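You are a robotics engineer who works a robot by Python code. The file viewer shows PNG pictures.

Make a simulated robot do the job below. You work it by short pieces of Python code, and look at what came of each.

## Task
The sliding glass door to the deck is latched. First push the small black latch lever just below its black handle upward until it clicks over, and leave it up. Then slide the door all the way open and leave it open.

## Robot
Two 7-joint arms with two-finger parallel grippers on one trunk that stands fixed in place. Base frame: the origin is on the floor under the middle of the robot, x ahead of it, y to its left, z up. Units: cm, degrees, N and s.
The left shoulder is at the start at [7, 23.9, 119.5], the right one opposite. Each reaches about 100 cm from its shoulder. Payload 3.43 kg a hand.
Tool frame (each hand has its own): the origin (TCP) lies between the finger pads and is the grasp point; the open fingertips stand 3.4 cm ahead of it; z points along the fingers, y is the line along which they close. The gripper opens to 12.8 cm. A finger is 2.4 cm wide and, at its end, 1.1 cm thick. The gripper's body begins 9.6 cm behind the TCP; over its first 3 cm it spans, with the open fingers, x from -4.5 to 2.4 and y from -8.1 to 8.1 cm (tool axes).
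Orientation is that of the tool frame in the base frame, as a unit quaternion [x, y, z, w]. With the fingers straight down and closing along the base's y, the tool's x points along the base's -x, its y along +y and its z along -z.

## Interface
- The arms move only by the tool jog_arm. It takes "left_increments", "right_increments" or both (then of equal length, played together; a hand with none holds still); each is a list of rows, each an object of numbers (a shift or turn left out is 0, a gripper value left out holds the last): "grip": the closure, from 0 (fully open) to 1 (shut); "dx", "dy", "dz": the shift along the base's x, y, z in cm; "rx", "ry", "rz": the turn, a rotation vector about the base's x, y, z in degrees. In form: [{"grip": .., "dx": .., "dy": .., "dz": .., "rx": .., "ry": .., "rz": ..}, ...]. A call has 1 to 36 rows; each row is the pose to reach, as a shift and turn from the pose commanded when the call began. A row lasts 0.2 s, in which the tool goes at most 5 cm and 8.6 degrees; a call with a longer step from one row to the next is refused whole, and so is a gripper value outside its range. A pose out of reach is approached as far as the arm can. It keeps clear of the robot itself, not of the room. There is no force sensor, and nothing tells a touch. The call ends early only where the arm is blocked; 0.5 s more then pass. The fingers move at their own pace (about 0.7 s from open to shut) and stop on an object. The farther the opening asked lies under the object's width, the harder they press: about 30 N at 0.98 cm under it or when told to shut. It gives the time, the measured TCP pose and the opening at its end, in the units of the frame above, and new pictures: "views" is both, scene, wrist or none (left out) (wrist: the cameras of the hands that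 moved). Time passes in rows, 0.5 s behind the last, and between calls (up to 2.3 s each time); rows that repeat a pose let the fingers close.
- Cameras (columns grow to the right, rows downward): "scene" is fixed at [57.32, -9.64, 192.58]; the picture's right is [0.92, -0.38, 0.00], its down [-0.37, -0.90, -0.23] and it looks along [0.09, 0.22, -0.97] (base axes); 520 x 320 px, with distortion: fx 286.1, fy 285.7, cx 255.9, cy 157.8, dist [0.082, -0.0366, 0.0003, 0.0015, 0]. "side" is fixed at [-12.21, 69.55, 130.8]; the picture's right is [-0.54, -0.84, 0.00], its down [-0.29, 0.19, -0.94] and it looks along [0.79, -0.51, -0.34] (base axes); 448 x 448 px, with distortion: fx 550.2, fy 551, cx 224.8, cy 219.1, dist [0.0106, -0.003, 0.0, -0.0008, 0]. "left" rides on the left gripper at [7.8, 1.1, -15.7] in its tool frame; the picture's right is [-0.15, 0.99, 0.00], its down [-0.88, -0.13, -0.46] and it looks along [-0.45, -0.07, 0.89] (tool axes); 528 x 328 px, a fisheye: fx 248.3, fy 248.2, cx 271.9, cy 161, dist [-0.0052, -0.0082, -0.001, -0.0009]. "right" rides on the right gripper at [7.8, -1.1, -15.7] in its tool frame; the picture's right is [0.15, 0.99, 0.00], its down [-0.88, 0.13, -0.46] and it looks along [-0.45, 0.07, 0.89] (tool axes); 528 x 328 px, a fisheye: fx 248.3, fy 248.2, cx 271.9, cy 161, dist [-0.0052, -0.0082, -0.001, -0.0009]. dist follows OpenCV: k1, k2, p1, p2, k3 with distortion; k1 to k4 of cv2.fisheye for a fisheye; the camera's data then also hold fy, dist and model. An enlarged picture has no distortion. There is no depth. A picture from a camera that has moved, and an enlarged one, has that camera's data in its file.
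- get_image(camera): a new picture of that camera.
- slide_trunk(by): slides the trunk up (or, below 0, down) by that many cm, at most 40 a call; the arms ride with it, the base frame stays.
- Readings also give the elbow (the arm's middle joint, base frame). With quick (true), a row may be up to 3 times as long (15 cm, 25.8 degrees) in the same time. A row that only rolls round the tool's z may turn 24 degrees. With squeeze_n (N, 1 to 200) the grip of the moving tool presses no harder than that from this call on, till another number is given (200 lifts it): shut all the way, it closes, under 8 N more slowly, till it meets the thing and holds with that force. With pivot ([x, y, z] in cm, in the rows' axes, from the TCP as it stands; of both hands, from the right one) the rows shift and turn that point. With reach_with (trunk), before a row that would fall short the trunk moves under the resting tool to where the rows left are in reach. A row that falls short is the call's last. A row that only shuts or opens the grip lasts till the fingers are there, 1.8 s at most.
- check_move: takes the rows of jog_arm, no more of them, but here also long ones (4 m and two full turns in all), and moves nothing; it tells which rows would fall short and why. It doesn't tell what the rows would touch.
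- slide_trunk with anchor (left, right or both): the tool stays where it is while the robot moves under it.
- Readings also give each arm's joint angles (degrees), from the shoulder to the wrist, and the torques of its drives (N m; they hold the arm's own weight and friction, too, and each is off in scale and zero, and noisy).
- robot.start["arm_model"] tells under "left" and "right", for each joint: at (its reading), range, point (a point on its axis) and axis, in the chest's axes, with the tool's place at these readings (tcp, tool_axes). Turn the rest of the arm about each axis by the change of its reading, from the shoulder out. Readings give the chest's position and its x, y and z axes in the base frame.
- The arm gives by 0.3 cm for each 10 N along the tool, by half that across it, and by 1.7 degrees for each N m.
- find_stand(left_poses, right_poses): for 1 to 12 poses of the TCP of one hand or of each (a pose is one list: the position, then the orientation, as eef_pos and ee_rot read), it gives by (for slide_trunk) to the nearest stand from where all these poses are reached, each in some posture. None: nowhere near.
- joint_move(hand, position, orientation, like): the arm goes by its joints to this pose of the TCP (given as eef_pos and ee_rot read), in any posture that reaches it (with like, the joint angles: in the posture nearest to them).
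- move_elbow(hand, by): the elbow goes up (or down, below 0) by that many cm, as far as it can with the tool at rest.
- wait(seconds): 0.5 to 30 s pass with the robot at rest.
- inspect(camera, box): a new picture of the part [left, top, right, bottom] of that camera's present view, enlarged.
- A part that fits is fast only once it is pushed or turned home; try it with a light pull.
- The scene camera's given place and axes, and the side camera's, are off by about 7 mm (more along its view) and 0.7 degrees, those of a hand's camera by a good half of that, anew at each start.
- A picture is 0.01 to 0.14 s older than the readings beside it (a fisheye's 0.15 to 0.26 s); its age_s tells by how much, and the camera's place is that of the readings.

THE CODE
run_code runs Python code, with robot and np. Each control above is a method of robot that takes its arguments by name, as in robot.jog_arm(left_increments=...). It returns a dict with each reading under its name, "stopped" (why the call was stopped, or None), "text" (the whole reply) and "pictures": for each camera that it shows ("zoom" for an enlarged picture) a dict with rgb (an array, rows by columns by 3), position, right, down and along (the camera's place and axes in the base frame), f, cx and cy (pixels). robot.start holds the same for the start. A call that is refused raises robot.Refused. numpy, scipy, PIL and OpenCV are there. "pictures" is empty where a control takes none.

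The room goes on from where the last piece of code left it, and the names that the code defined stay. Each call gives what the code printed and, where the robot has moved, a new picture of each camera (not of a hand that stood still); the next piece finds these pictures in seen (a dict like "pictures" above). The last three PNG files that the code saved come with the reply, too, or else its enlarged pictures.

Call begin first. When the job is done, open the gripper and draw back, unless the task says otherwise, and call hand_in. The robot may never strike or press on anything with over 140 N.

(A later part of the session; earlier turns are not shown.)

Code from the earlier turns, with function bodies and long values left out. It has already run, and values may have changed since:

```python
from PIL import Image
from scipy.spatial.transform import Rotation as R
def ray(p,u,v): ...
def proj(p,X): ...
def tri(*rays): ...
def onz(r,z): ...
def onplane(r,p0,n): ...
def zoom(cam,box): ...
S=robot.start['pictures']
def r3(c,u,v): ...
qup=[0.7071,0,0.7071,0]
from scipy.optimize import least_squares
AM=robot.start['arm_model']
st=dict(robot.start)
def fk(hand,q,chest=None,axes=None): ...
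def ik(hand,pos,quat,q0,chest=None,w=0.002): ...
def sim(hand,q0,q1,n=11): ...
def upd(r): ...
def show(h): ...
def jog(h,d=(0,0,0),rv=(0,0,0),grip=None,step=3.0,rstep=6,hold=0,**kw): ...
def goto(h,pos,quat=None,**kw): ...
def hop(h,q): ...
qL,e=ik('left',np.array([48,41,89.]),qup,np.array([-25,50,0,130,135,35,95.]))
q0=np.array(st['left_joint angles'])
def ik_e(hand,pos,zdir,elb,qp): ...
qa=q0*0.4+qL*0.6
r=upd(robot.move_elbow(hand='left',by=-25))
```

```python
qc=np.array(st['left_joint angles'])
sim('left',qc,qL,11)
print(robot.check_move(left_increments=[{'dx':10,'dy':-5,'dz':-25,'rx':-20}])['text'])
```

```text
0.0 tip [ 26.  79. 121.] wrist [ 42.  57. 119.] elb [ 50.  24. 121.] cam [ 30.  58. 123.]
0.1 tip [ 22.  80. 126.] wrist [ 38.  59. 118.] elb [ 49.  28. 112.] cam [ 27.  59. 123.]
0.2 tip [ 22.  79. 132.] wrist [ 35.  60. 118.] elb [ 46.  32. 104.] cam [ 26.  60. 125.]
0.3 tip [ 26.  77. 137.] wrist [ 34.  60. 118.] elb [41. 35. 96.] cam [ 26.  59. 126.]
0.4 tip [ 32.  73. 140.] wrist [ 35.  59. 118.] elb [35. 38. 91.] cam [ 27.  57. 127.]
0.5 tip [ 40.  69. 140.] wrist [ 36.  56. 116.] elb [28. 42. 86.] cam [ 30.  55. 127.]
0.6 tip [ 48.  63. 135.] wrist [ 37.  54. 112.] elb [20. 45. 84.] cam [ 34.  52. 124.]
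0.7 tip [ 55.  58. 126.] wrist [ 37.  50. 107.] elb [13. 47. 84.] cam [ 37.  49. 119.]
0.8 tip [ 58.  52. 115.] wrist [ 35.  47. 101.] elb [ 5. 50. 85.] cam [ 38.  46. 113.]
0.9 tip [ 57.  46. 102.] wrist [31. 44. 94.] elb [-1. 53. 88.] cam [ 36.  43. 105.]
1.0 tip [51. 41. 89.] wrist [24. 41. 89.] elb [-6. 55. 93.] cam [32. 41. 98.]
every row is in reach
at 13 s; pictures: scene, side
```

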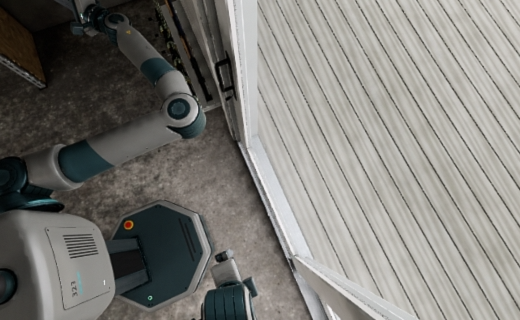

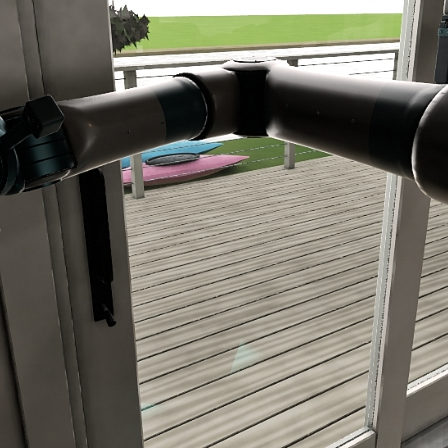

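```python
def qs(s):
    q=qc*(1-s)+qL*s; q[3]+=10*np.sin(np.pi*s**1.5); return q
for s in (0.15,0.3,0.45,0.6,0.75,0.88,1):
    p,T,P=fk('left',qs(s)); print(s,qs(s),p+3.4*T[:,2],P[3])
for s in (0.15,0.3,0.45):
    try: hop('left',qs(s))
    except robot.Refused as e: print(e); break
    if np.abs(np.array(st['left_joint angles'])-qs(s)).max()>25: print('differs'); break
```

```text
0.15 [ 73.05   3.72  78.12 117.72 156.66 -11.04  10.2 ] [ 20.39  78.79 129.38] [ 47.8   29.78 107.62]
0.3 [ 54.4   11.25  64.35 123.34 150.82  -4.18  25.1 ] [ 22.06  73.89 138.73] [41.44 35.06 96.4 ]
0.45 [ 35.75  18.77  50.57 129.03 144.98   2.69  40.  ] [ 30.42  65.62 143.44] [31.84 40.   88.32]
0.6 [ 17.1   26.29  36.79 133.35 139.15   9.55  54.9 ] [ 42.08  56.43 139.75] [20.47 44.56 84.25]
0.75 [ -1.55  33.82  23.01 134.83 133.31  16.41  69.8 ] [ 52.33  48.6  126.51] [ 8.99 48.73 84.41]
0.88 [-17.71  40.34  11.07 133.29 128.25  22.36  82.71] [ 55.86  43.77 108.28] [ 0.17 52.03 87.65]
1 [-32.63  46.36   0.05 130.09 123.58  27.85  94.63] [51.34 40.97 88.85] [-6.27 54.82 92.69]
left pos [22.43, 76.53, 127.95] rot [-0.091, 0.53, 0.741, -0.402] w 0.0 q [85.3, 2.3, 89.1, 118.6, 111.4, -22.7, 51.8] tq [17.56, 0.53, -8.08, 1.27, 0.01, -0.74, -0.04] elb [49.29, 29.07, 116.47] stopped None
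differs
at 15 s; pictures: scene, left, side
```

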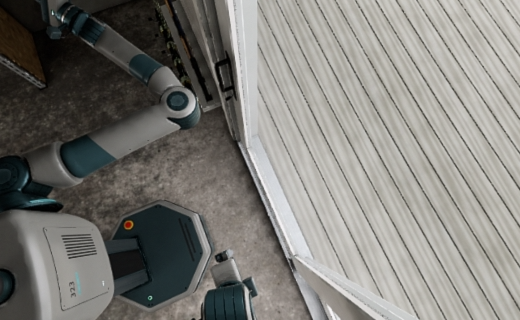

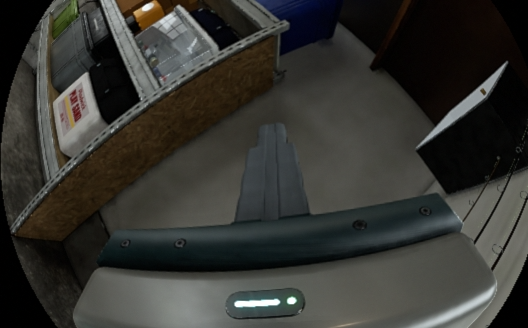

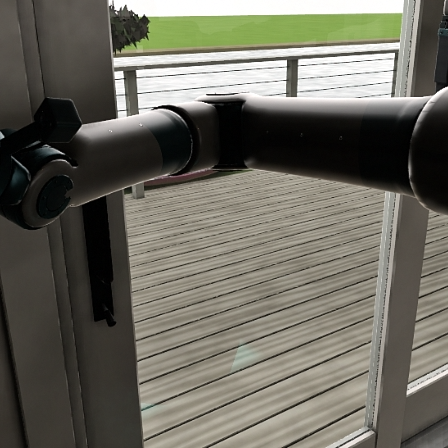

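```python
for s in (0.35,0.55):
    try: hop('left',qs(s))
    except robot.Refused as e: print(e); break
    print(qs(s))
    if np.abs(np.array(st['left_joint angles'])-qs(s))[:4].max()>25: print('differs'); break
```

```text
left pos [25.12, 69.65, 138.81] rot [-0.019, 0.309, 0.862, -0.401] w 0.0 q [-46.4, 70.9, 58.5, 125.9, 108.8, 101.5, 109.3] tq [2.67, 11.09, 7.01, 2.04, -0.42, -0.47, -0.13] elb [0.12, 65.11, 110.88] stopped None
[ 48.18  13.76  59.75 125.3  148.88  -1.89  30.06]
differs
at 25 s; pictures: scene, left, side
```

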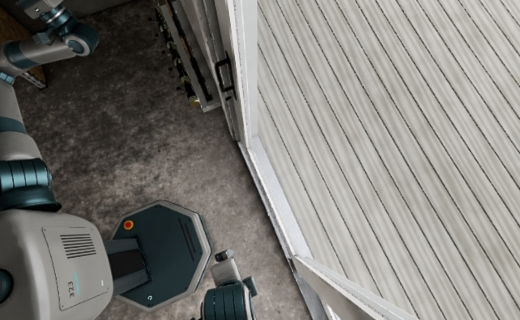

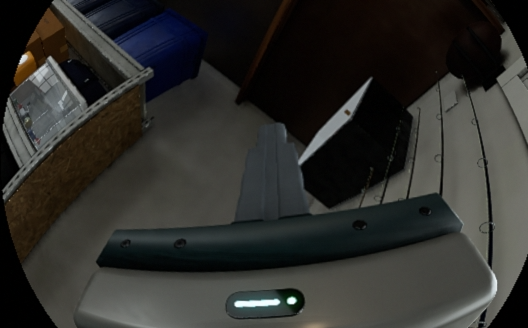

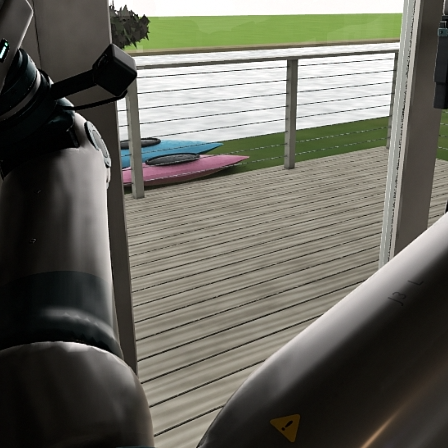

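```python
qc=np.array(st['left_joint angles']); sim('left',qc,qL,6)
def rows_to(h,pos,quat=None,n=10):
    d=np.array(pos,float)-st[h+'_eef_pos']
    rv=np.zeros(3) if quat is None else np.degrees((R.from_quat(quat)*R.from_quat(st[h+'_ee_rot']).inv()).as_rotvec())
    return [dict(zip(['dx','dy','dz','rx','ry','rz'],map(float,np.r_[d*i/n,rv*i/n]))) for i in range(1,n+1)]
rows=rows_to('left',[52,42,89],qup); print(rows[-1])
print(robot.check_move(left_increments=rows)['text'])
```

```text
0.0 tip [ 24.  71. 142.] wrist [ 31.  57. 120.] elb [ -0.  65. 111.] cam [ 23.  55. 128.]
0.2 tip [ 33.  72. 135.] wrist [ 30.  57. 113.] elb [ -2.  64. 107.] cam [ 26.  56. 124.]
0.4 tip [ 41.  71. 124.] wrist [ 29.  55. 106.] elb [ -4.  62. 104.] cam [ 28.  55. 118.]
0.6 tip [ 48.  65. 112.] wrist [ 28.  51. 100.] elb [ -5.  60. 100.] cam [ 31.  52. 111.]
0.8 tip [51. 55. 99.] wrist [26. 47. 94.] elb [-6. 58. 97.] cam [ 32.  48. 104.]
1.0 tip [51. 41. 90.] wrist [24. 41. 90.] elb [-6. 55. 93.] cam [32. 41. 99.]
{'dx': 26.880000000000003, 'dy': -27.650000000000006, 'dz': -49.81, 'rx': -8.65570581756307, 'ry': 82.88779157905498, 'rz': -66.79946880945408}
every row is in reach
at 25 s; pictures: scene, side
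```

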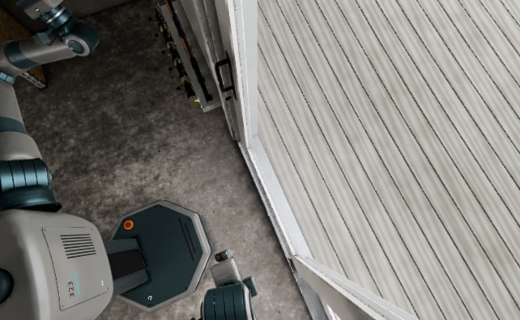

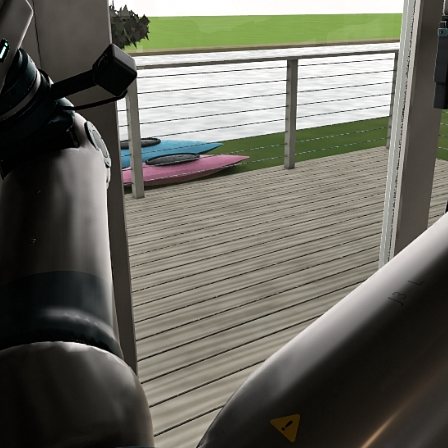

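```python
goto('left',[52,42,89],qup); show('left')
```

```text
left pos [52.04, 41.99, 89.22] rot [0.709, 0.001, 0.705, 0.0] w 0.0 q [-18.2, 65.2, -23.1, 126.2, 118.7, 46.2, 111.9] tq [4.07, 12.01, 5.38, 6.68, -0.85, 0.17, -0.08] elb [3.89, 62.37, 100.68] stopped None
at 30 s; pictures: scene, left, side
```

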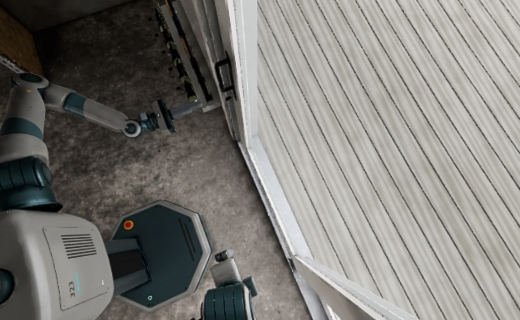

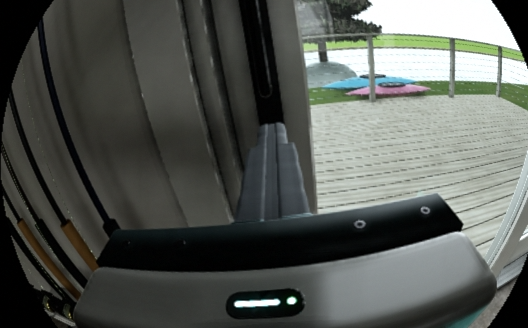

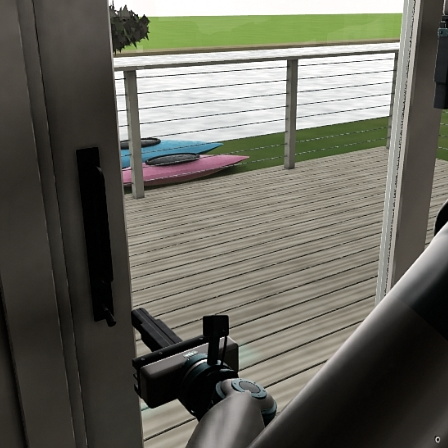

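```python
def zoom_at(cam,X,half=30,name=None,gam=0.6):
    p=robot.get_image(camera=cam)['pictures'][cam]
    u,v=proj(p,X)[0]
    H,W=p['rgb'].shape[:2]
    u=np.clip(u,half,W-half); v=np.clip(v,half,H-half)
    z=zoom(cam,[int(u-half),int(v-half),int(u+half),int(v+half)])
    if name: Image.fromarray((255*(z['rgb']/255.)**gam).astype('uint8')).save(name)
    return z
goto('left',[57,33,78],qup); show('left'); z1=zoom_at('left',[67,42,86],45,'a.png')
goto('left',[56,50,78],qup); show('left'); z2=zoom_at('left',[67,42,86],45,'b.png')
goto('left',[58,42.2,77],qup); show('left'); z3=zoom_at('left',[67,42,86],45,'c.png')
```

```text
left pos [57.01, 33.04, 78.09] rot [0.706, -0.002, 0.708, -0.002] w 0.0 q [-5.1, 43.4, -34.2, 109.2, 107.5, 39.9, 107.7] tq [5.68, 8.82, 4.23, 8.64, -0.83, 0.15, -0.13] elb [6.88, 52.07, 87.76] stopped None
left pos [56.15, 50.19, 77.74] rot [0.708, -0.001, 0.706, 0.003] w 0.0 q [-10.6, 58.5, -28.2, 97.7, 90.6, 36.8, 144.0] tq [4.57, 12.79, 5.52, 5.99, -0.42, 0.57, -0.14] elb [5.51, 60.07, 96.04] stopped None
left pos [57.85, 41.89, 77.14] rot [0.708, 0.0, 0.707, -0.002] w 0.0 q [-6.7, 50.1, -30.2, 102.3, 100.0, 36.0, 124.8] tq [5.85, 11.24, 5.14, 7.22, -0.8, 0.33, -0.05] elb [6.57, 56.02, 90.81] stopped None
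at 35 s; pictures: scene, left, side, a.png, b.png, c.png
```

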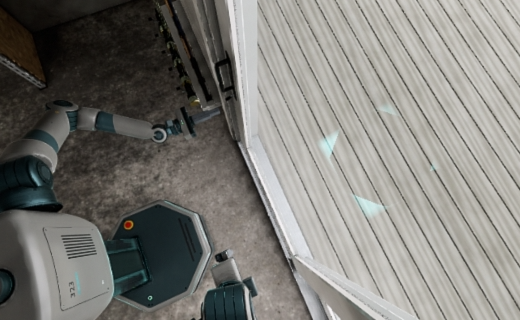

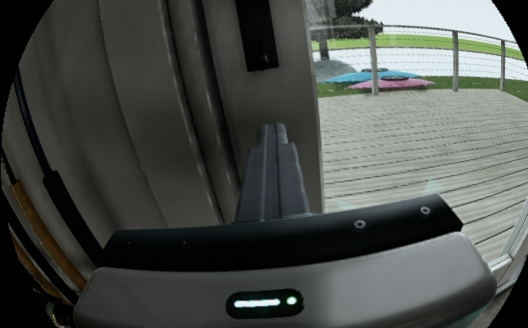

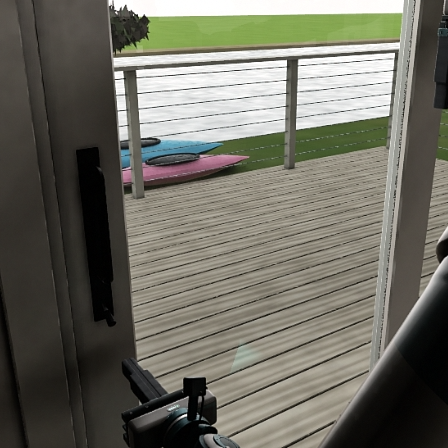

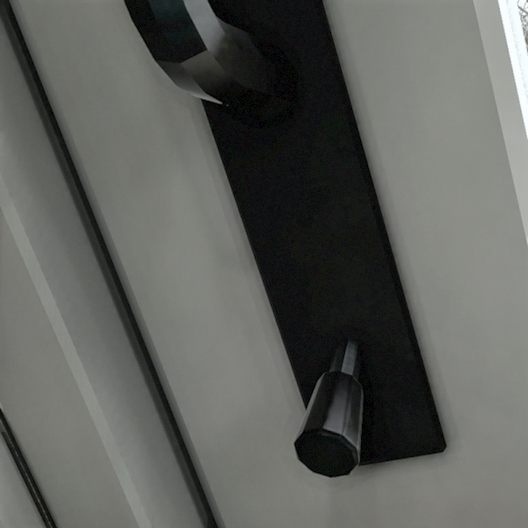

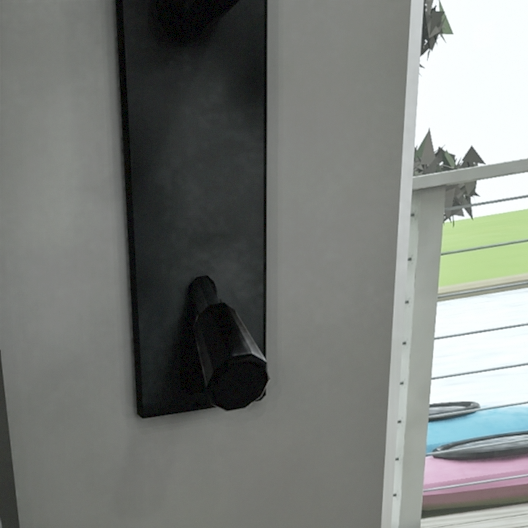

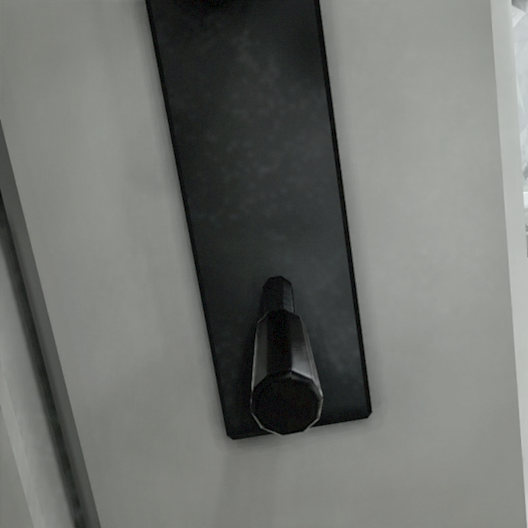

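```python
tip=tri(ray(z1,326,453),ray(z2,239,382),ray(z3,286,404)); print('tip',tip)
print('root top',tri(ray(z1,349,340),ray(z2,202,277),ray(z3,277,277)))
print('collar top',tri(ray(z1,339,372),ray(z2,216,304),ray(z3,279,310)))
print('plate BR',tri(ray(z1,444,449),ray(z3,370,415),ray(z2,265,397)))
print('plate BL',tri(ray(z2,141,416),ray(z3,229,438)))
print('tip dia',72/z3['f']*np.linalg.norm(tip[0]-z3['position']))
print('handle low',onplane(ray(z1,215,102),[67,0,0],[1,0,0]),onplane(ray(z2,190,35),[69,0,0],[1,0,0]))
# finger tip check
zf=zoom_at('left',np.array(st['left_eef_pos'])+[3.4,0,1.2],30,'a.png')
p=np.array(st['left_eef_pos']); T=R.from_quat(st['left_ee_rot']).as_matrix()
print(proj(zf,[p+T@[1.2,1.1,3.4],p+T@[1.2,-1.1,3.4],p+T@[1.2,0,3.4]]))
zz=zoom('side',[80,280,200,400])
```

```text
tip (array([65.8 , 42.27, 83.06]), array([0.11, 0.05, 0.13]))
root top (array([69.43, 42.23, 85.36]), array([0.13, 0.05, 0.16]))
collar top (array([68.05, 42.22, 84.72]), array([0.14, 0.04, 0.16]))
plate BR (array([69.55, 40.58, 82.23]), array([0.11, 0.14, 0.05]))
plate BL (array([69.91, 43.93, 82.25]), array([0.07, 0.07]))
tip dia 1.5718216021103901
handle low [67.   42.66 90.38] [69.   42.51 90.32]
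[[374.31 257.  ]
 [159.96 287.55]
 [266.74 272.33]]
at 35 s; pictures: a.png
```

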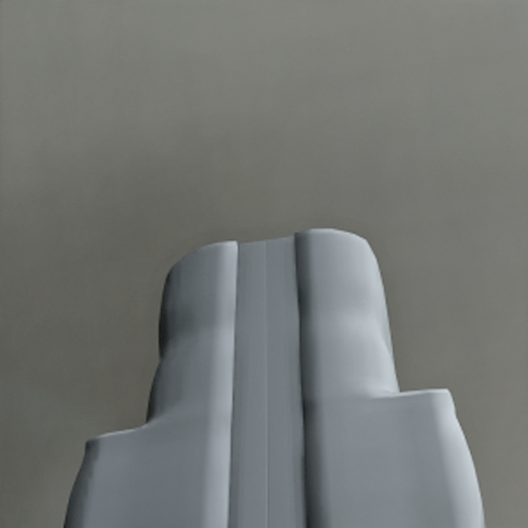

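```python
p0=np.array(robot.start['left_eef_pos']); T0=R.from_quat(robot.start['left_ee_rot']).as_matrix()
print(proj(S['left'],[p0+T0@[1.2,-6.4,3.4],p0+T0@[1.2,6.4,3.4],p0+T0@[-1.2,-6.4,3.4],p0+T0@[-1.2,6.4,3.4]])*3+1)
goto('left',[62.5,42.25,79],qup,step=1.5,hold=2); show('left')
za=zoom_at('left',[66,42.2,82],35,'a.png')
zb=zoom_at('side',[66,42.2,82],38,'b.png')
zc2=zoom_at('scene',[66,42.2,82],27,'c.png')
```

```text
[[ 586.45  414.36]
 [1036.76  350.43]
 [ 607.8   488.09]
 [1039.55  429.57]]
left pos [62.39, 42.35, 79.01] rot [0.705, 0.001, 0.709, -0.001] w 0.0 q [-0.7, 48.7, -29.8, 99.5, 104.2, 31.9, 121.7] tq [7.78, 10.89, 5.74, 7.37, -0.52, 0.33, -0.11] elb [9.43, 55.18, 90.76] stopped None
at 37 s; pictures: scene, left, side, a.png, b.png, c.png
```

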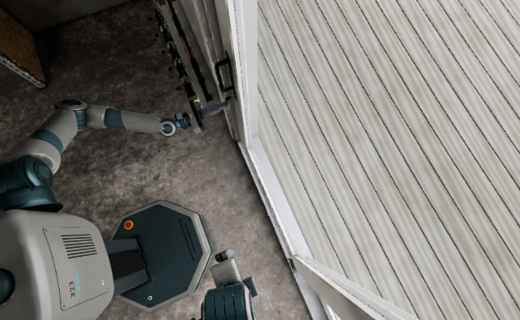

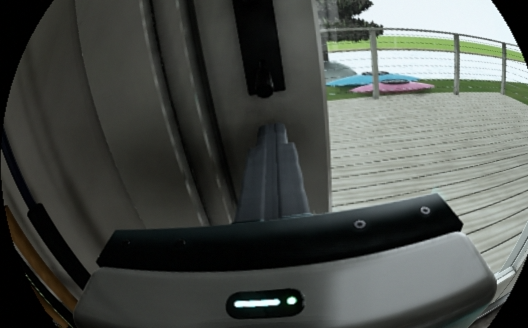

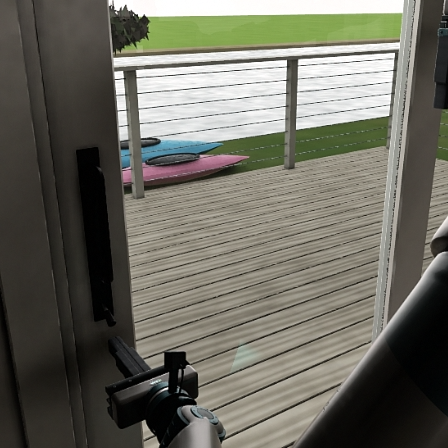

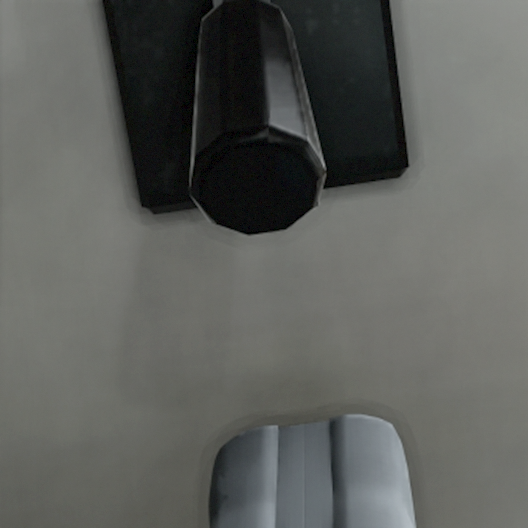

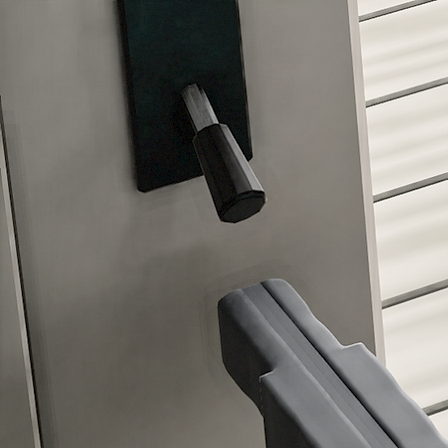

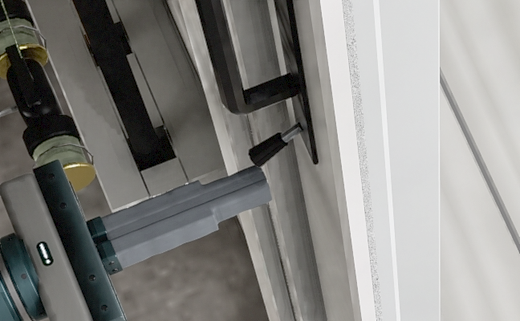

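```python
ft=tri(ray(za,304,423),ray(zb,252,286),ray(zc2,264,178)); lt=tri(ray(za,258,186),ray(zb,242,207),ray(zc2,251,158))
print('finger top tip',ft,'lever tip',lt,'diff',lt[0]-ft[0])
print('plate BR',tri(ray(za,408,170),ray(zb,253,155),ray(zc2,314,164)))
print('root top',tri(ray(zb,190,85),ray(zc2,298,126)))
print('lever tip hand cam only',tri(ray(za,258,186),ray(z1,326,453),ray(z2,239,382),ray(z3,286,404)))
```

```text
finger top tip (array([65.72, 41.92, 80.23]), array([0.23, 0.2 , 0.11])) lever tip (array([65.22, 42.16, 83.11]), array([0.05, 0.14, 0.11])) diff [-0.51  0.24  2.88]
plate BR (array([69.12, 40.41, 82.32]), array([0.09, 0.22, 0.14]))
root top (array([68.88, 42.12, 85.22]), array([0.11, 0.11]))
lever tip hand cam only (array([65.8 , 42.25, 83.06]), array([0.06, 0.11, 0.07, 0.12]))
at 37 s; pictures: none, as the robot has not moved
```

```python
def looks(X=[66,42.2,85]):
    return zoom_at('left',X,40,'a.png'),zoom_at('side',X,38,'b.png'),zoom_at('scene',X,27,'c.png')
jog('left',(1.5,0,0.8),step=0.8); show('left')
jog('left',(0,0,3.6),step=0.4,hold=1); show('left')
za,zb,zc2=looks()
```

```text
left pos [64.09, 42.4, 79.79] rot [0.705, 0.001, 0.709, -0.001] w 0.0 q [1.6, 48.4, -29.9, 98.7, 106.8, 30.6, 119.5] tq [8.35, 11.02, 5.87, 7.47, -0.51, 0.28, -0.11] elb [10.54, 54.64, 90.31] stopped None
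left pos [64.09, 42.41, 83.24] rot [0.706, 0.001, 0.708, -0.001] w 0.0 q [2.6, 52.0, -30.8, 104.0, 115.7, 32.8, 112.9] tq [8.69, 11.83, 6.08, 7.37, -0.68, 0.23, -0.11] elb [11.24, 56.81, 92.45] stopped None
at 40 s; pictures: scene, left, side, a.png, b.png, c.png
```

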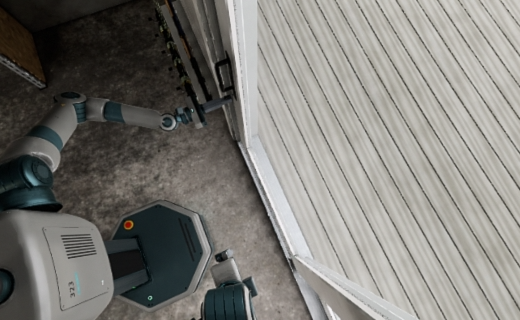

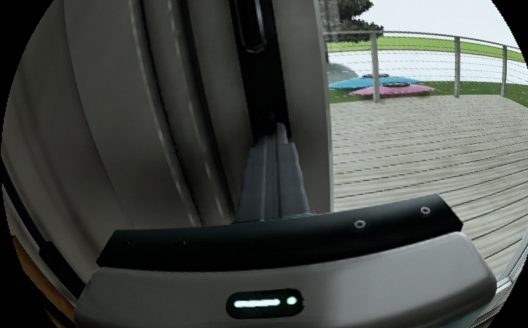

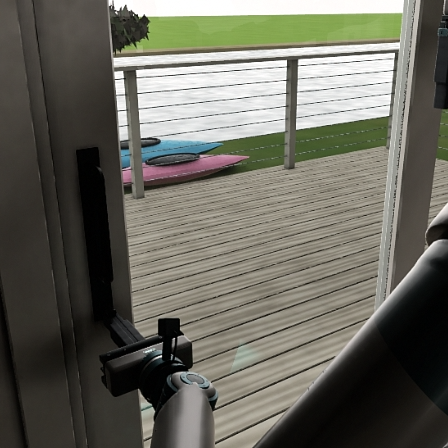

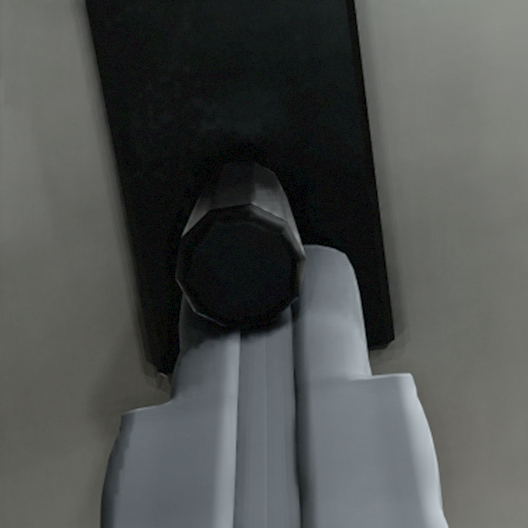

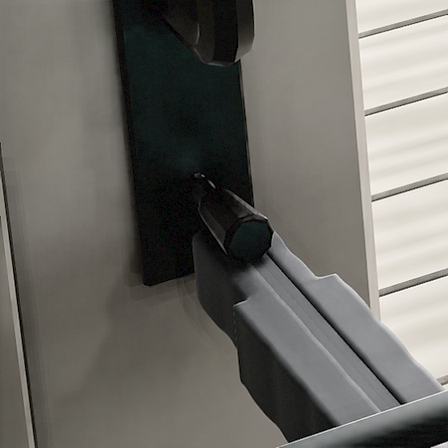

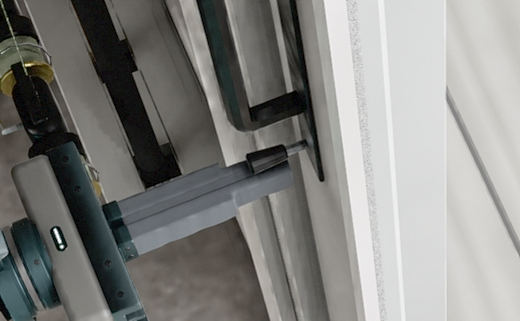

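```python
print(tri(ray(za,241,266),ray(zb,249,241),ray(zc2,249,163)))
jog('left',(0,0,0.8),step=0.3,hold=2); show('left')
za,zb,zc2=looks()
```

```text
(array([64.86, 42.24, 85.34]), array([0.24, 0.3 , 0.12]))
left pos [64.2, 42.43, 84.04] rot [0.706, 0.001, 0.708, -0.001] w 0.0 q [2.9, 52.9, -30.9, 105.3, 118.2, 33.2, 111.3] tq [8.39, 11.4, 6.46, 6.8, -1.05, 0.14, 0.01] elb [11.42, 56.97, 93.17] stopped None
at 41 s; pictures: scene, left, side, a.png, b.png, c.png
```

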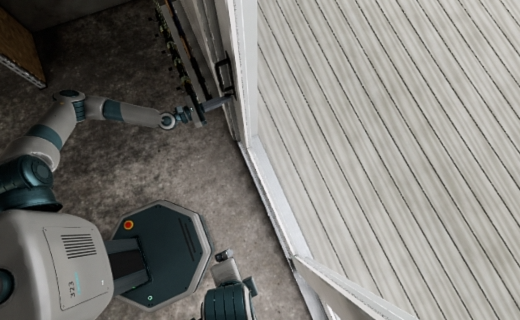

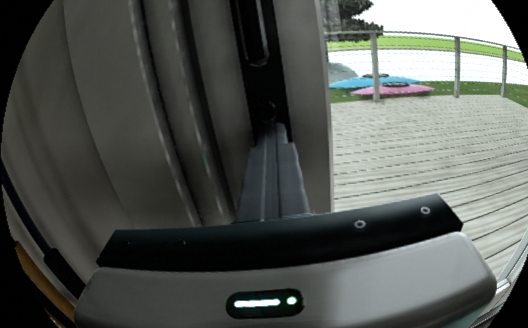

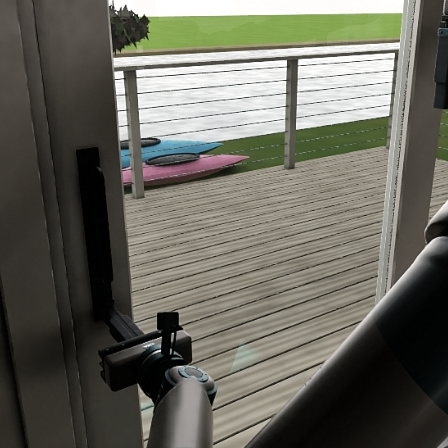

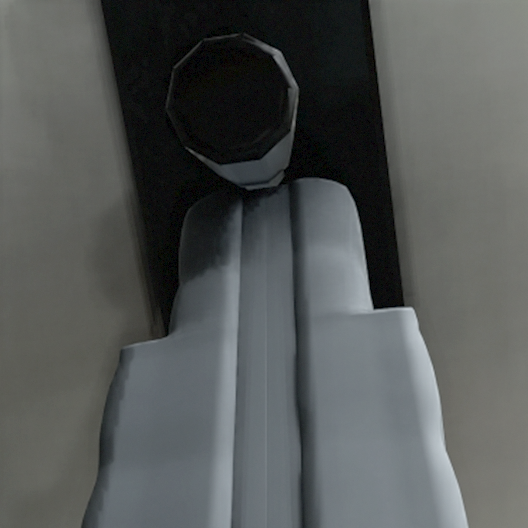

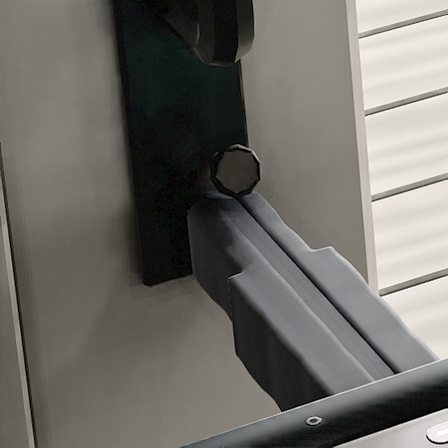

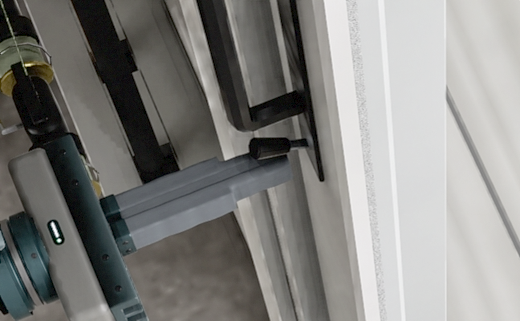

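```python
print('up tip',tri(ray(za,231,98),ray(zb,237,169),ray(zc2,252,148)))
jog('left',(-1,0,-2),step=1); goto('left',[56,42.3,82],qup,step=2); show('left')
za,zb,zc2=looks()
```

```text
up tip (array([65.33, 42.2 , 87.24]), array([0.09, 0.18, 0.11]))
left pos [56.09, 42.29, 81.98] rot [0.706, 0.001, 0.708, 0.0] w 0.0 q [-10.4, 55.7, -27.7, 111.4, 108.1, 38.7, 119.0] tq [4.83, 11.11, 5.9, 6.96, -0.84, 0.38, 0.0] elb [5.3, 58.69, 94.34] stopped None
at 43 s; pictures: scene, left, side, a.png, b.png, c.png
```

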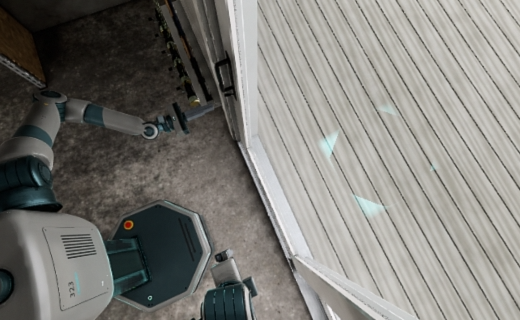

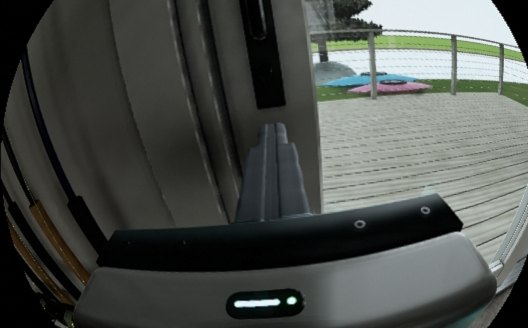

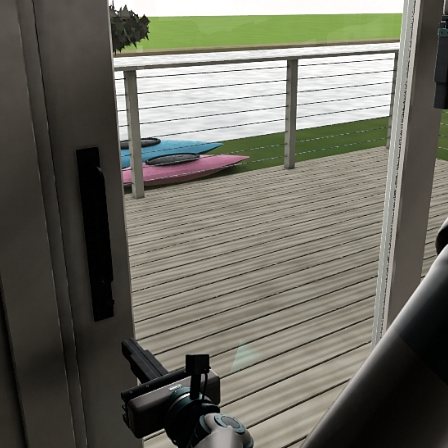

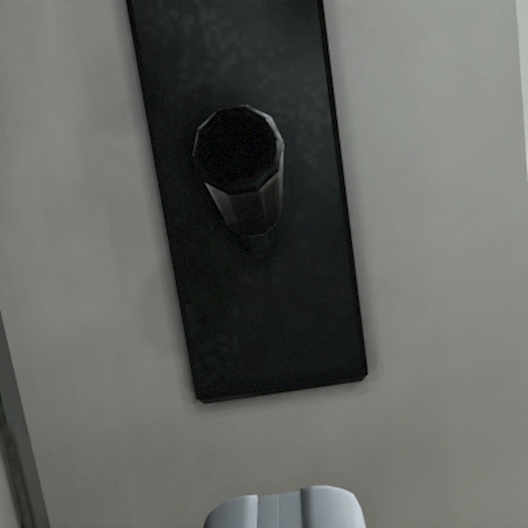

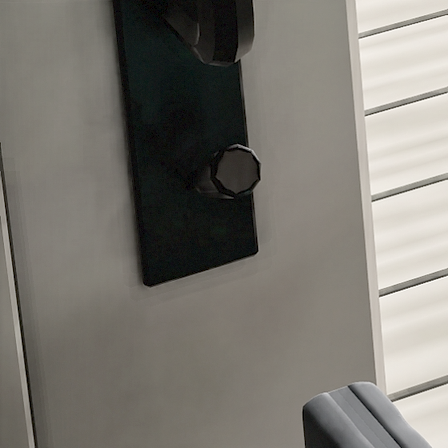

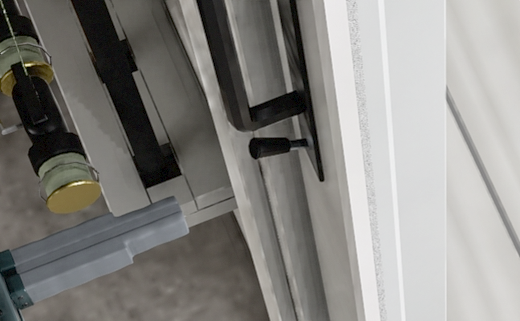

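```python
goto('left',[56,36,97],qup,grip=0.55,step=2.5,hold=1); show('left'); h1=zoom_at('left',[65,42.2,102],70,'a.png')
goto('left',[56,42.2,99.5],qup,step=2,hold=1); show('left'); h2=zoom_at('left',[65,42.2,102],70,'b.png')
h3=zoom_at('scene',[65,42.2,100],40,'c.png')
for yaw,y in ((0,0),(0,-15),(0,-25),(-25,-42),(-35,-42)):
    print(yaw,y,robot.check_move(left_increments=[{'dx':8.3},{'dx':8.3,'dy':-30},{'dx':8.3,'dy':y-42.2,'rz':yaw}])['text'])
```

```text
left pos [56.15, 35.96, 96.84] rot [0.707, 0.002, 0.707, -0.001] w 5.74 q [0.6, 62.5, -31.1, 135.4, 140.4, 53.2, 89.2] tq [6.92, 11.7, 5.98, 7.05, -1.22, -0.06, -0.12] elb [9.89, 60.97, 98.79] stopped None
left pos [55.98, 42.12, 99.81] rot [0.707, -0.004, 0.707, 0.001] w 5.74 q [-8.1, 75.2, -22.0, 133.9, 138.9, 49.3, 103.4] tq [5.49, 13.33, 6.11, 5.76, -0.98, 0.09, 0.01] elb [8.22, 65.06, 107.85] stopped None
0 0 every row is in reach
0 -15 every row is in reach
0 -25 every row is in reach
-25 -42 left hand would fall short: row 3 (row 3: the arm would meet the robot's body; short by 3.4 cm and 2.0 degrees; no clear posture reaches the last pose from here; it does with the tool turned by [0.0, 0.0, -15.0] degrees about the base axes; with reach_with the robot looks for a place from which the rows are in reach)
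-35 -42 every row is in reach
at 46 s; pictures: scene, left, side, a.png, b.png, c.png
```

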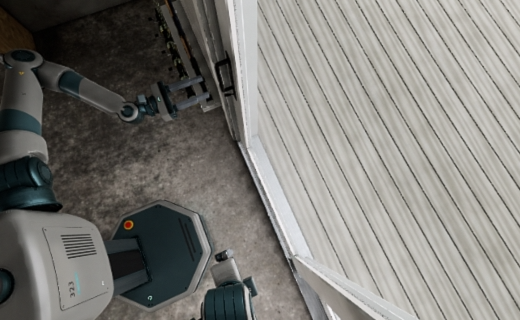

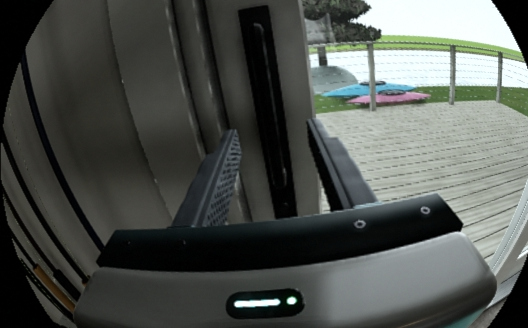

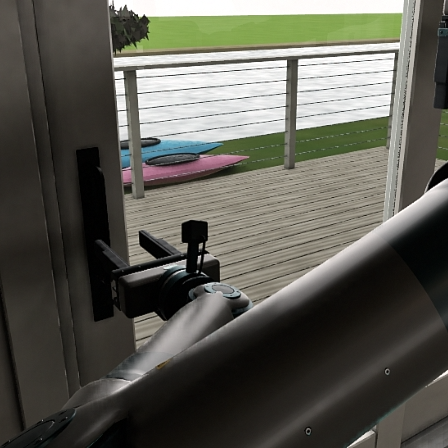

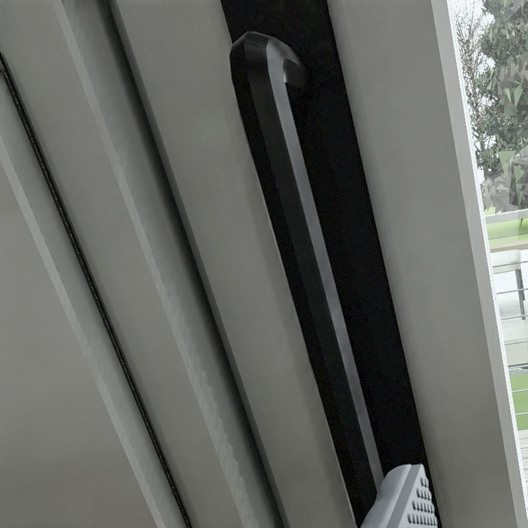

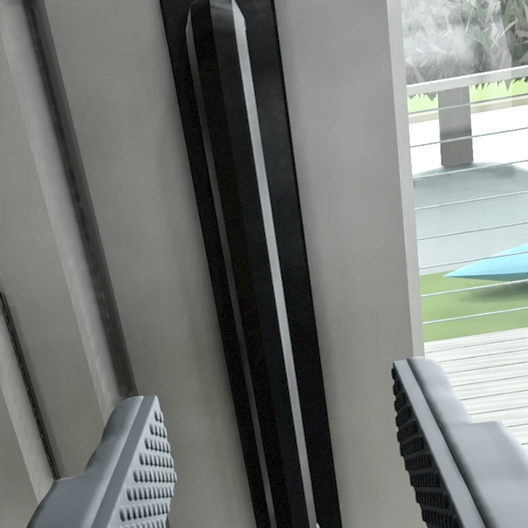

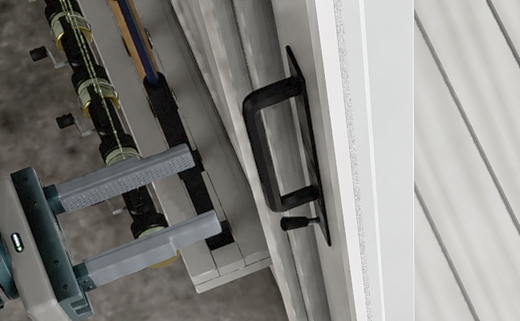

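```python
def flat(r):
    o,d=r; d=d*[1,1,0]; return o*[1,1,0],d/np.linalg.norm(d)
print(tri(flat(ray(h1,305,250)),flat(ray(h2,248,250))), tri(flat(ray(h1,272,110)),flat(ray(h2,226,110))))
print('scene',onplane(ray(h3,260,150),[0,42.2,0],[0,1,0]))
goto('left',[64.2,42.25,99.5],qup,step=1.5,hold=2); show('left')
za,zb,zc2=looks([65,42.2,100])
```

```text
(array([67.4 , 42.68,  0.  ]), array([0., 0.])) (array([67.91, 42.69,  0.  ]), array([0., 0.]))
scene [ 64.98  42.2  101.86]
left pos [64.14, 42.54, 99.43] rot [0.708, 0.003, 0.706, 0.0] w 5.74 q [10.0, 65.7, -28.6, 123.0, 149.9, 41.7, 91.3] tq [8.61, 12.87, 7.06, 4.66, -1.13, -0.08, 0.03] elb [13.2, 62.46, 101.25] stopped None
at 48 s; pictures: scene, left, side, a.png, b.png, c.png
```

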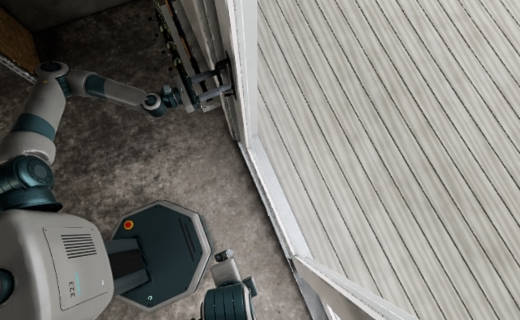

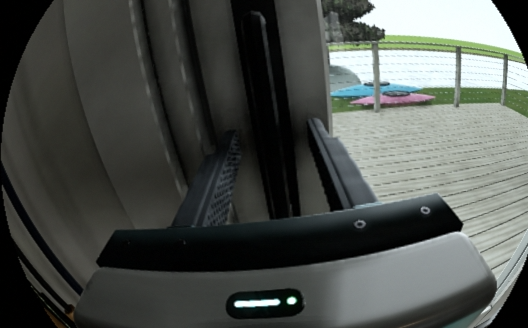

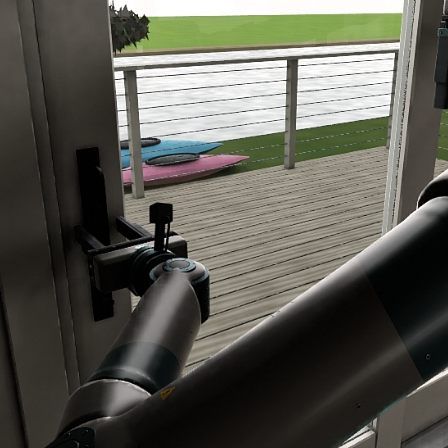

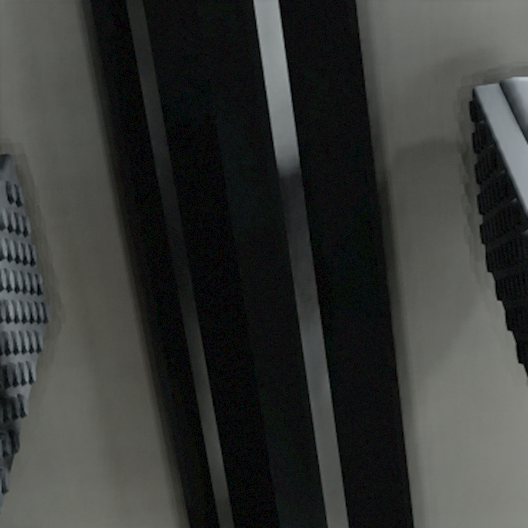

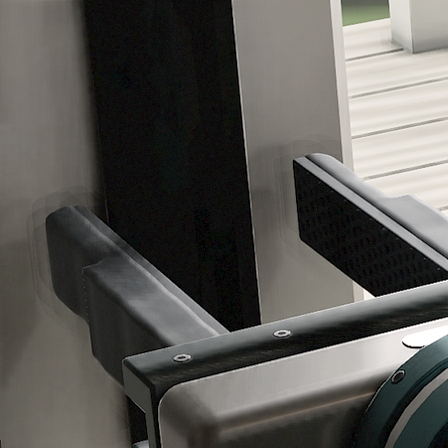

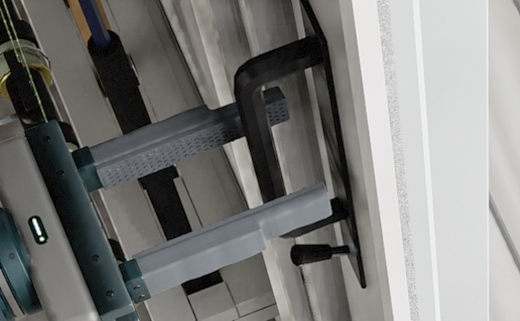

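```python
def jac(h,q):
    J=[]
    for i in range(7):
        dq=np.array(q,float); dq[i]+=0.1
        J.append((fk(h,dq)[0]-fk(h,q)[0])/100/np.radians(0.1))
    return np.array(J)
jog('left',(0,-0.1,0),grip=1,hold=5); show('left')
tq0=np.array(st['left_joint torques'])
for i in range(3):
    jog('left',(0,-1,0),step=0.4,hold=1); show('left')
    F=np.linalg.lstsq(jac('left',st['left_joint angles']),np.array(st['left_joint torques'])-tq0,rcond=None)[0]; print('F',F)
    if np.linalg.norm(F)>75: break
za,zb,zc2=looks([66,44,100])
```

```text
left pos [64.12, 42.56, 99.4] rot [0.708, 0.002, 0.707, -0.003] w 1.59 q [10.0, 65.6, -28.7, 122.9, 149.6, 41.9, 91.0] tq [8.89, 12.12, 5.96, 6.03, -0.58, -0.54, -0.18] elb [13.04, 62.27, 101.63] stopped None
left pos [64.23, 41.8, 99.52] rot [0.707, 0.007, 0.707, -0.007] w 1.59 q [11.1, 64.7, -29.6, 123.8, 150.4, 43.7, 89.2] tq [8.23, 9.06, 3.78, 11.73, -0.56, -2.53, -0.04] elb [13.74, 61.89, 101.15] stopped None
F [ -5.48 -10.1    0.92]
left pos [64.22, 40.92, 99.49] rot [0.708, 0.006, 0.707, -0.007] w 1.59 q [12.0, 63.6, -30.4, 124.4, 150.8, 44.8, 87.7] tq [8.1, 8.72, 3.06, 10.67, 0.17, -2.46, -0.04] elb [13.62, 61.58, 100.37] stopped None
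F [ -1.98 -10.1   -0.84]
left pos [64.1, 39.96, 99.28] rot [0.708, 0.005, 0.706, -0.006] w 1.59 q [12.9, 62.5, -31.3, 125.1, 151.2, 46.1, 86.2] tq [9.56, 8.83, 3.25, 11.59, -0.31, -2.37, -0.23] elb [14.38, 60.97, 99.68] stopped None
F [ -2.18 -11.04   1.21]
at 54 s; pictures: scene, left, side, a.png, b.png, c.png
```

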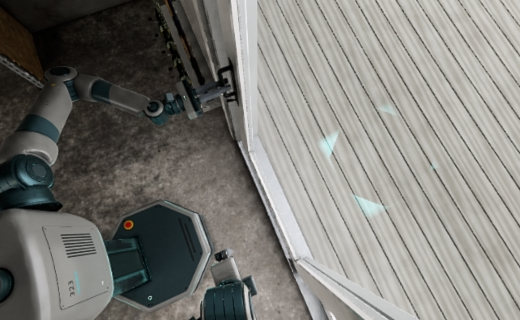

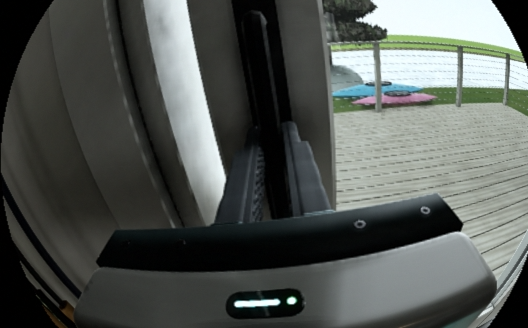

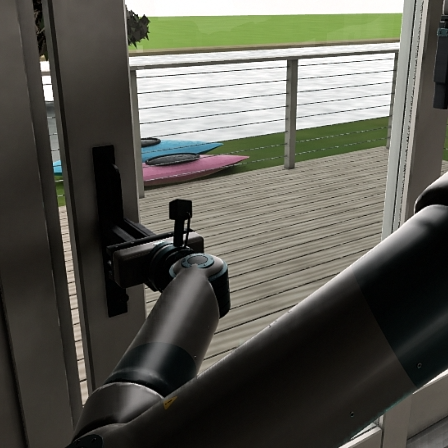

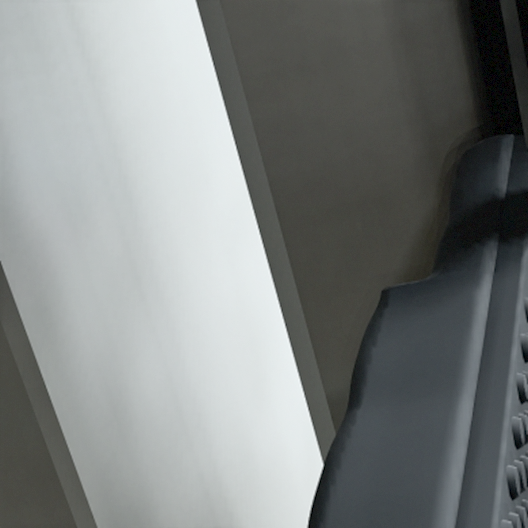

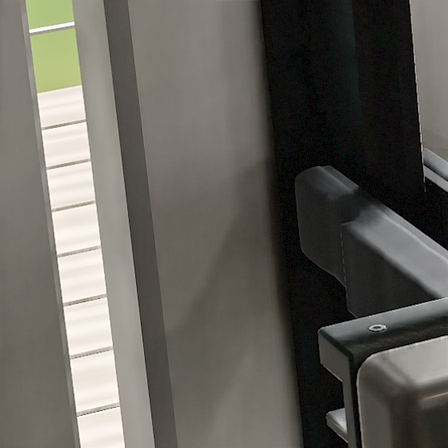

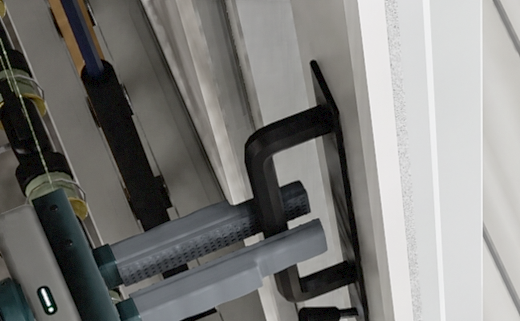

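```python
print(robot.check_move(right_increments=rows_to('right',[42,-55,122],None,5))['text'])
goto('right',[42,-55,122]); show('right')
def force():
    return np.linalg.lstsq(jac('left',st['left_joint angles']),np.array(st['left_joint torques'])-tq0,rcond=None)[0]
for i in range(3):
    r=jog('left',(0,-10,0),step=1.2); show('left')
    if r['stopped'] or abs(st['left_joint torques'][5])>6: break
```

```text
every row is in reach
right pos [42.19, -55.26, 122.12] rot [-0.001, 1.0, 0.0, -0.001] w 12.77 q [157.1, 77.1, -126.8, 102.0, -70.4, 115.6, -155.3] tq [8.98, -20.86, 7.07, -1.61, -0.13, 0.04, -0.08] elb [13.41, -64.94, 130.21] stopped None
left pos [64.05, 29.56, 99.45] rot [0.707, 0.007, 0.707, -0.008] w 1.59 q [20.5, 49.5, -39.8, 129.5, 151.6, 58.2, 73.3] tq [11.22, 4.05, 2.18, 9.29, 0.17, -2.18, -0.2] elb [19.81, 55.23, 93.18] stopped None
left pos [64.1, 19.39, 99.47] rot [0.707, 0.006, 0.707, -0.007] w 1.59 q [25.2, 35.1, -46.7, 129.7, 147.2, 67.7, 63.9] tq [11.92, 1.72, 1.69, 8.89, 0.86, -1.88, -0.05] elb [24.58, 46.4, 87.83] stopped None
left pos [64.07, 9.54, 99.31] rot [0.707, 0.006, 0.707, -0.006] w 1.59 q [28.4, 21.4, -53.0, 125.4, 140.6, 74.0, 58.9] tq [14.65, -2.63, 0.81, 8.8, 0.84, -2.24, -0.26] elb [28.01, 37.43, 84.77] stopped None
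at 65 s; pictures: scene, right, left, side
```

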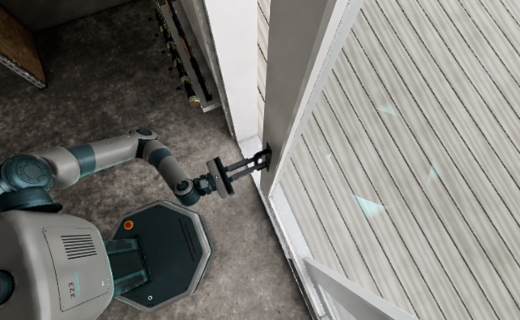

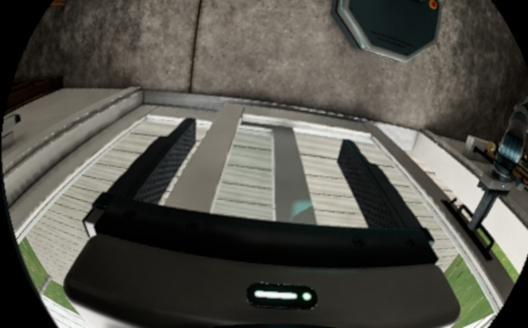

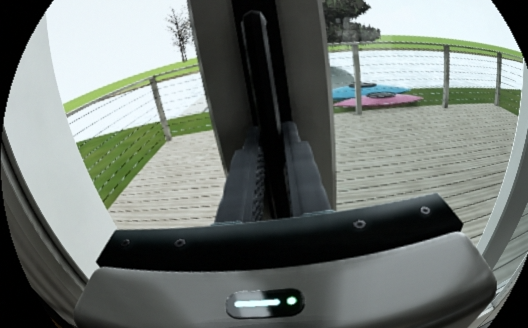

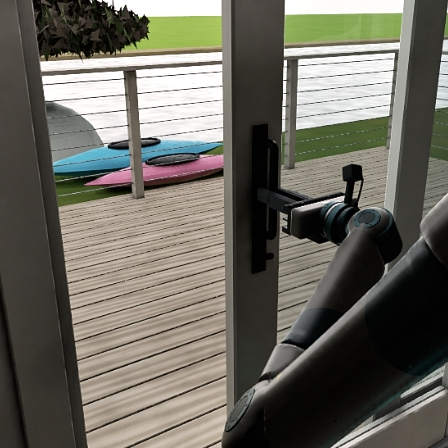

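```python
t1=zoom('right',[110,60,270,160]); Image.fromarray((255*(t1['rgb']/255.)**0.7).astype('uint8')).resize((t1['rgb'].shape[1]*2,t1['rgb'].shape[0]*2),Image.LANCZOS).save('a.png'); print(t1['rgb'].shape)
for yaw,y in ((-30,-35),(-35,-42),(-40,-45),(-40,-50)):
    print(yaw,y,robot.check_move(left_increments=[{'dy':-20,'rz':yaw},{'dy':y-9.5,'rz':yaw}])['text'])
```

```text
(528, 528, 3)
-30 -35 every row is in reach
-35 -42 every row is in reach
-40 -45 left hand would fall short: row 2 (row 2: joint 2 at its end (1 is at the shoulder); short by 1.3 cm and 0.0 degrees; no clear posture reaches the last pose from here; it does with the tool turned by [0.0, 0.0, -15.0] degrees about the base axes; with reach_with the robot looks for a place from which the rows are in reach)
-40 -50 left hand would fall short: row 2 (row 2: joint 2 at its end (1 is at the shoulder); short by 6.2 cm and 0.0 degrees; no clear posture reaches the last pose from here; with reach_with the robot looks for a place from which the rows are in reach)
at 65 s; pictures: scene, side, a.png
```

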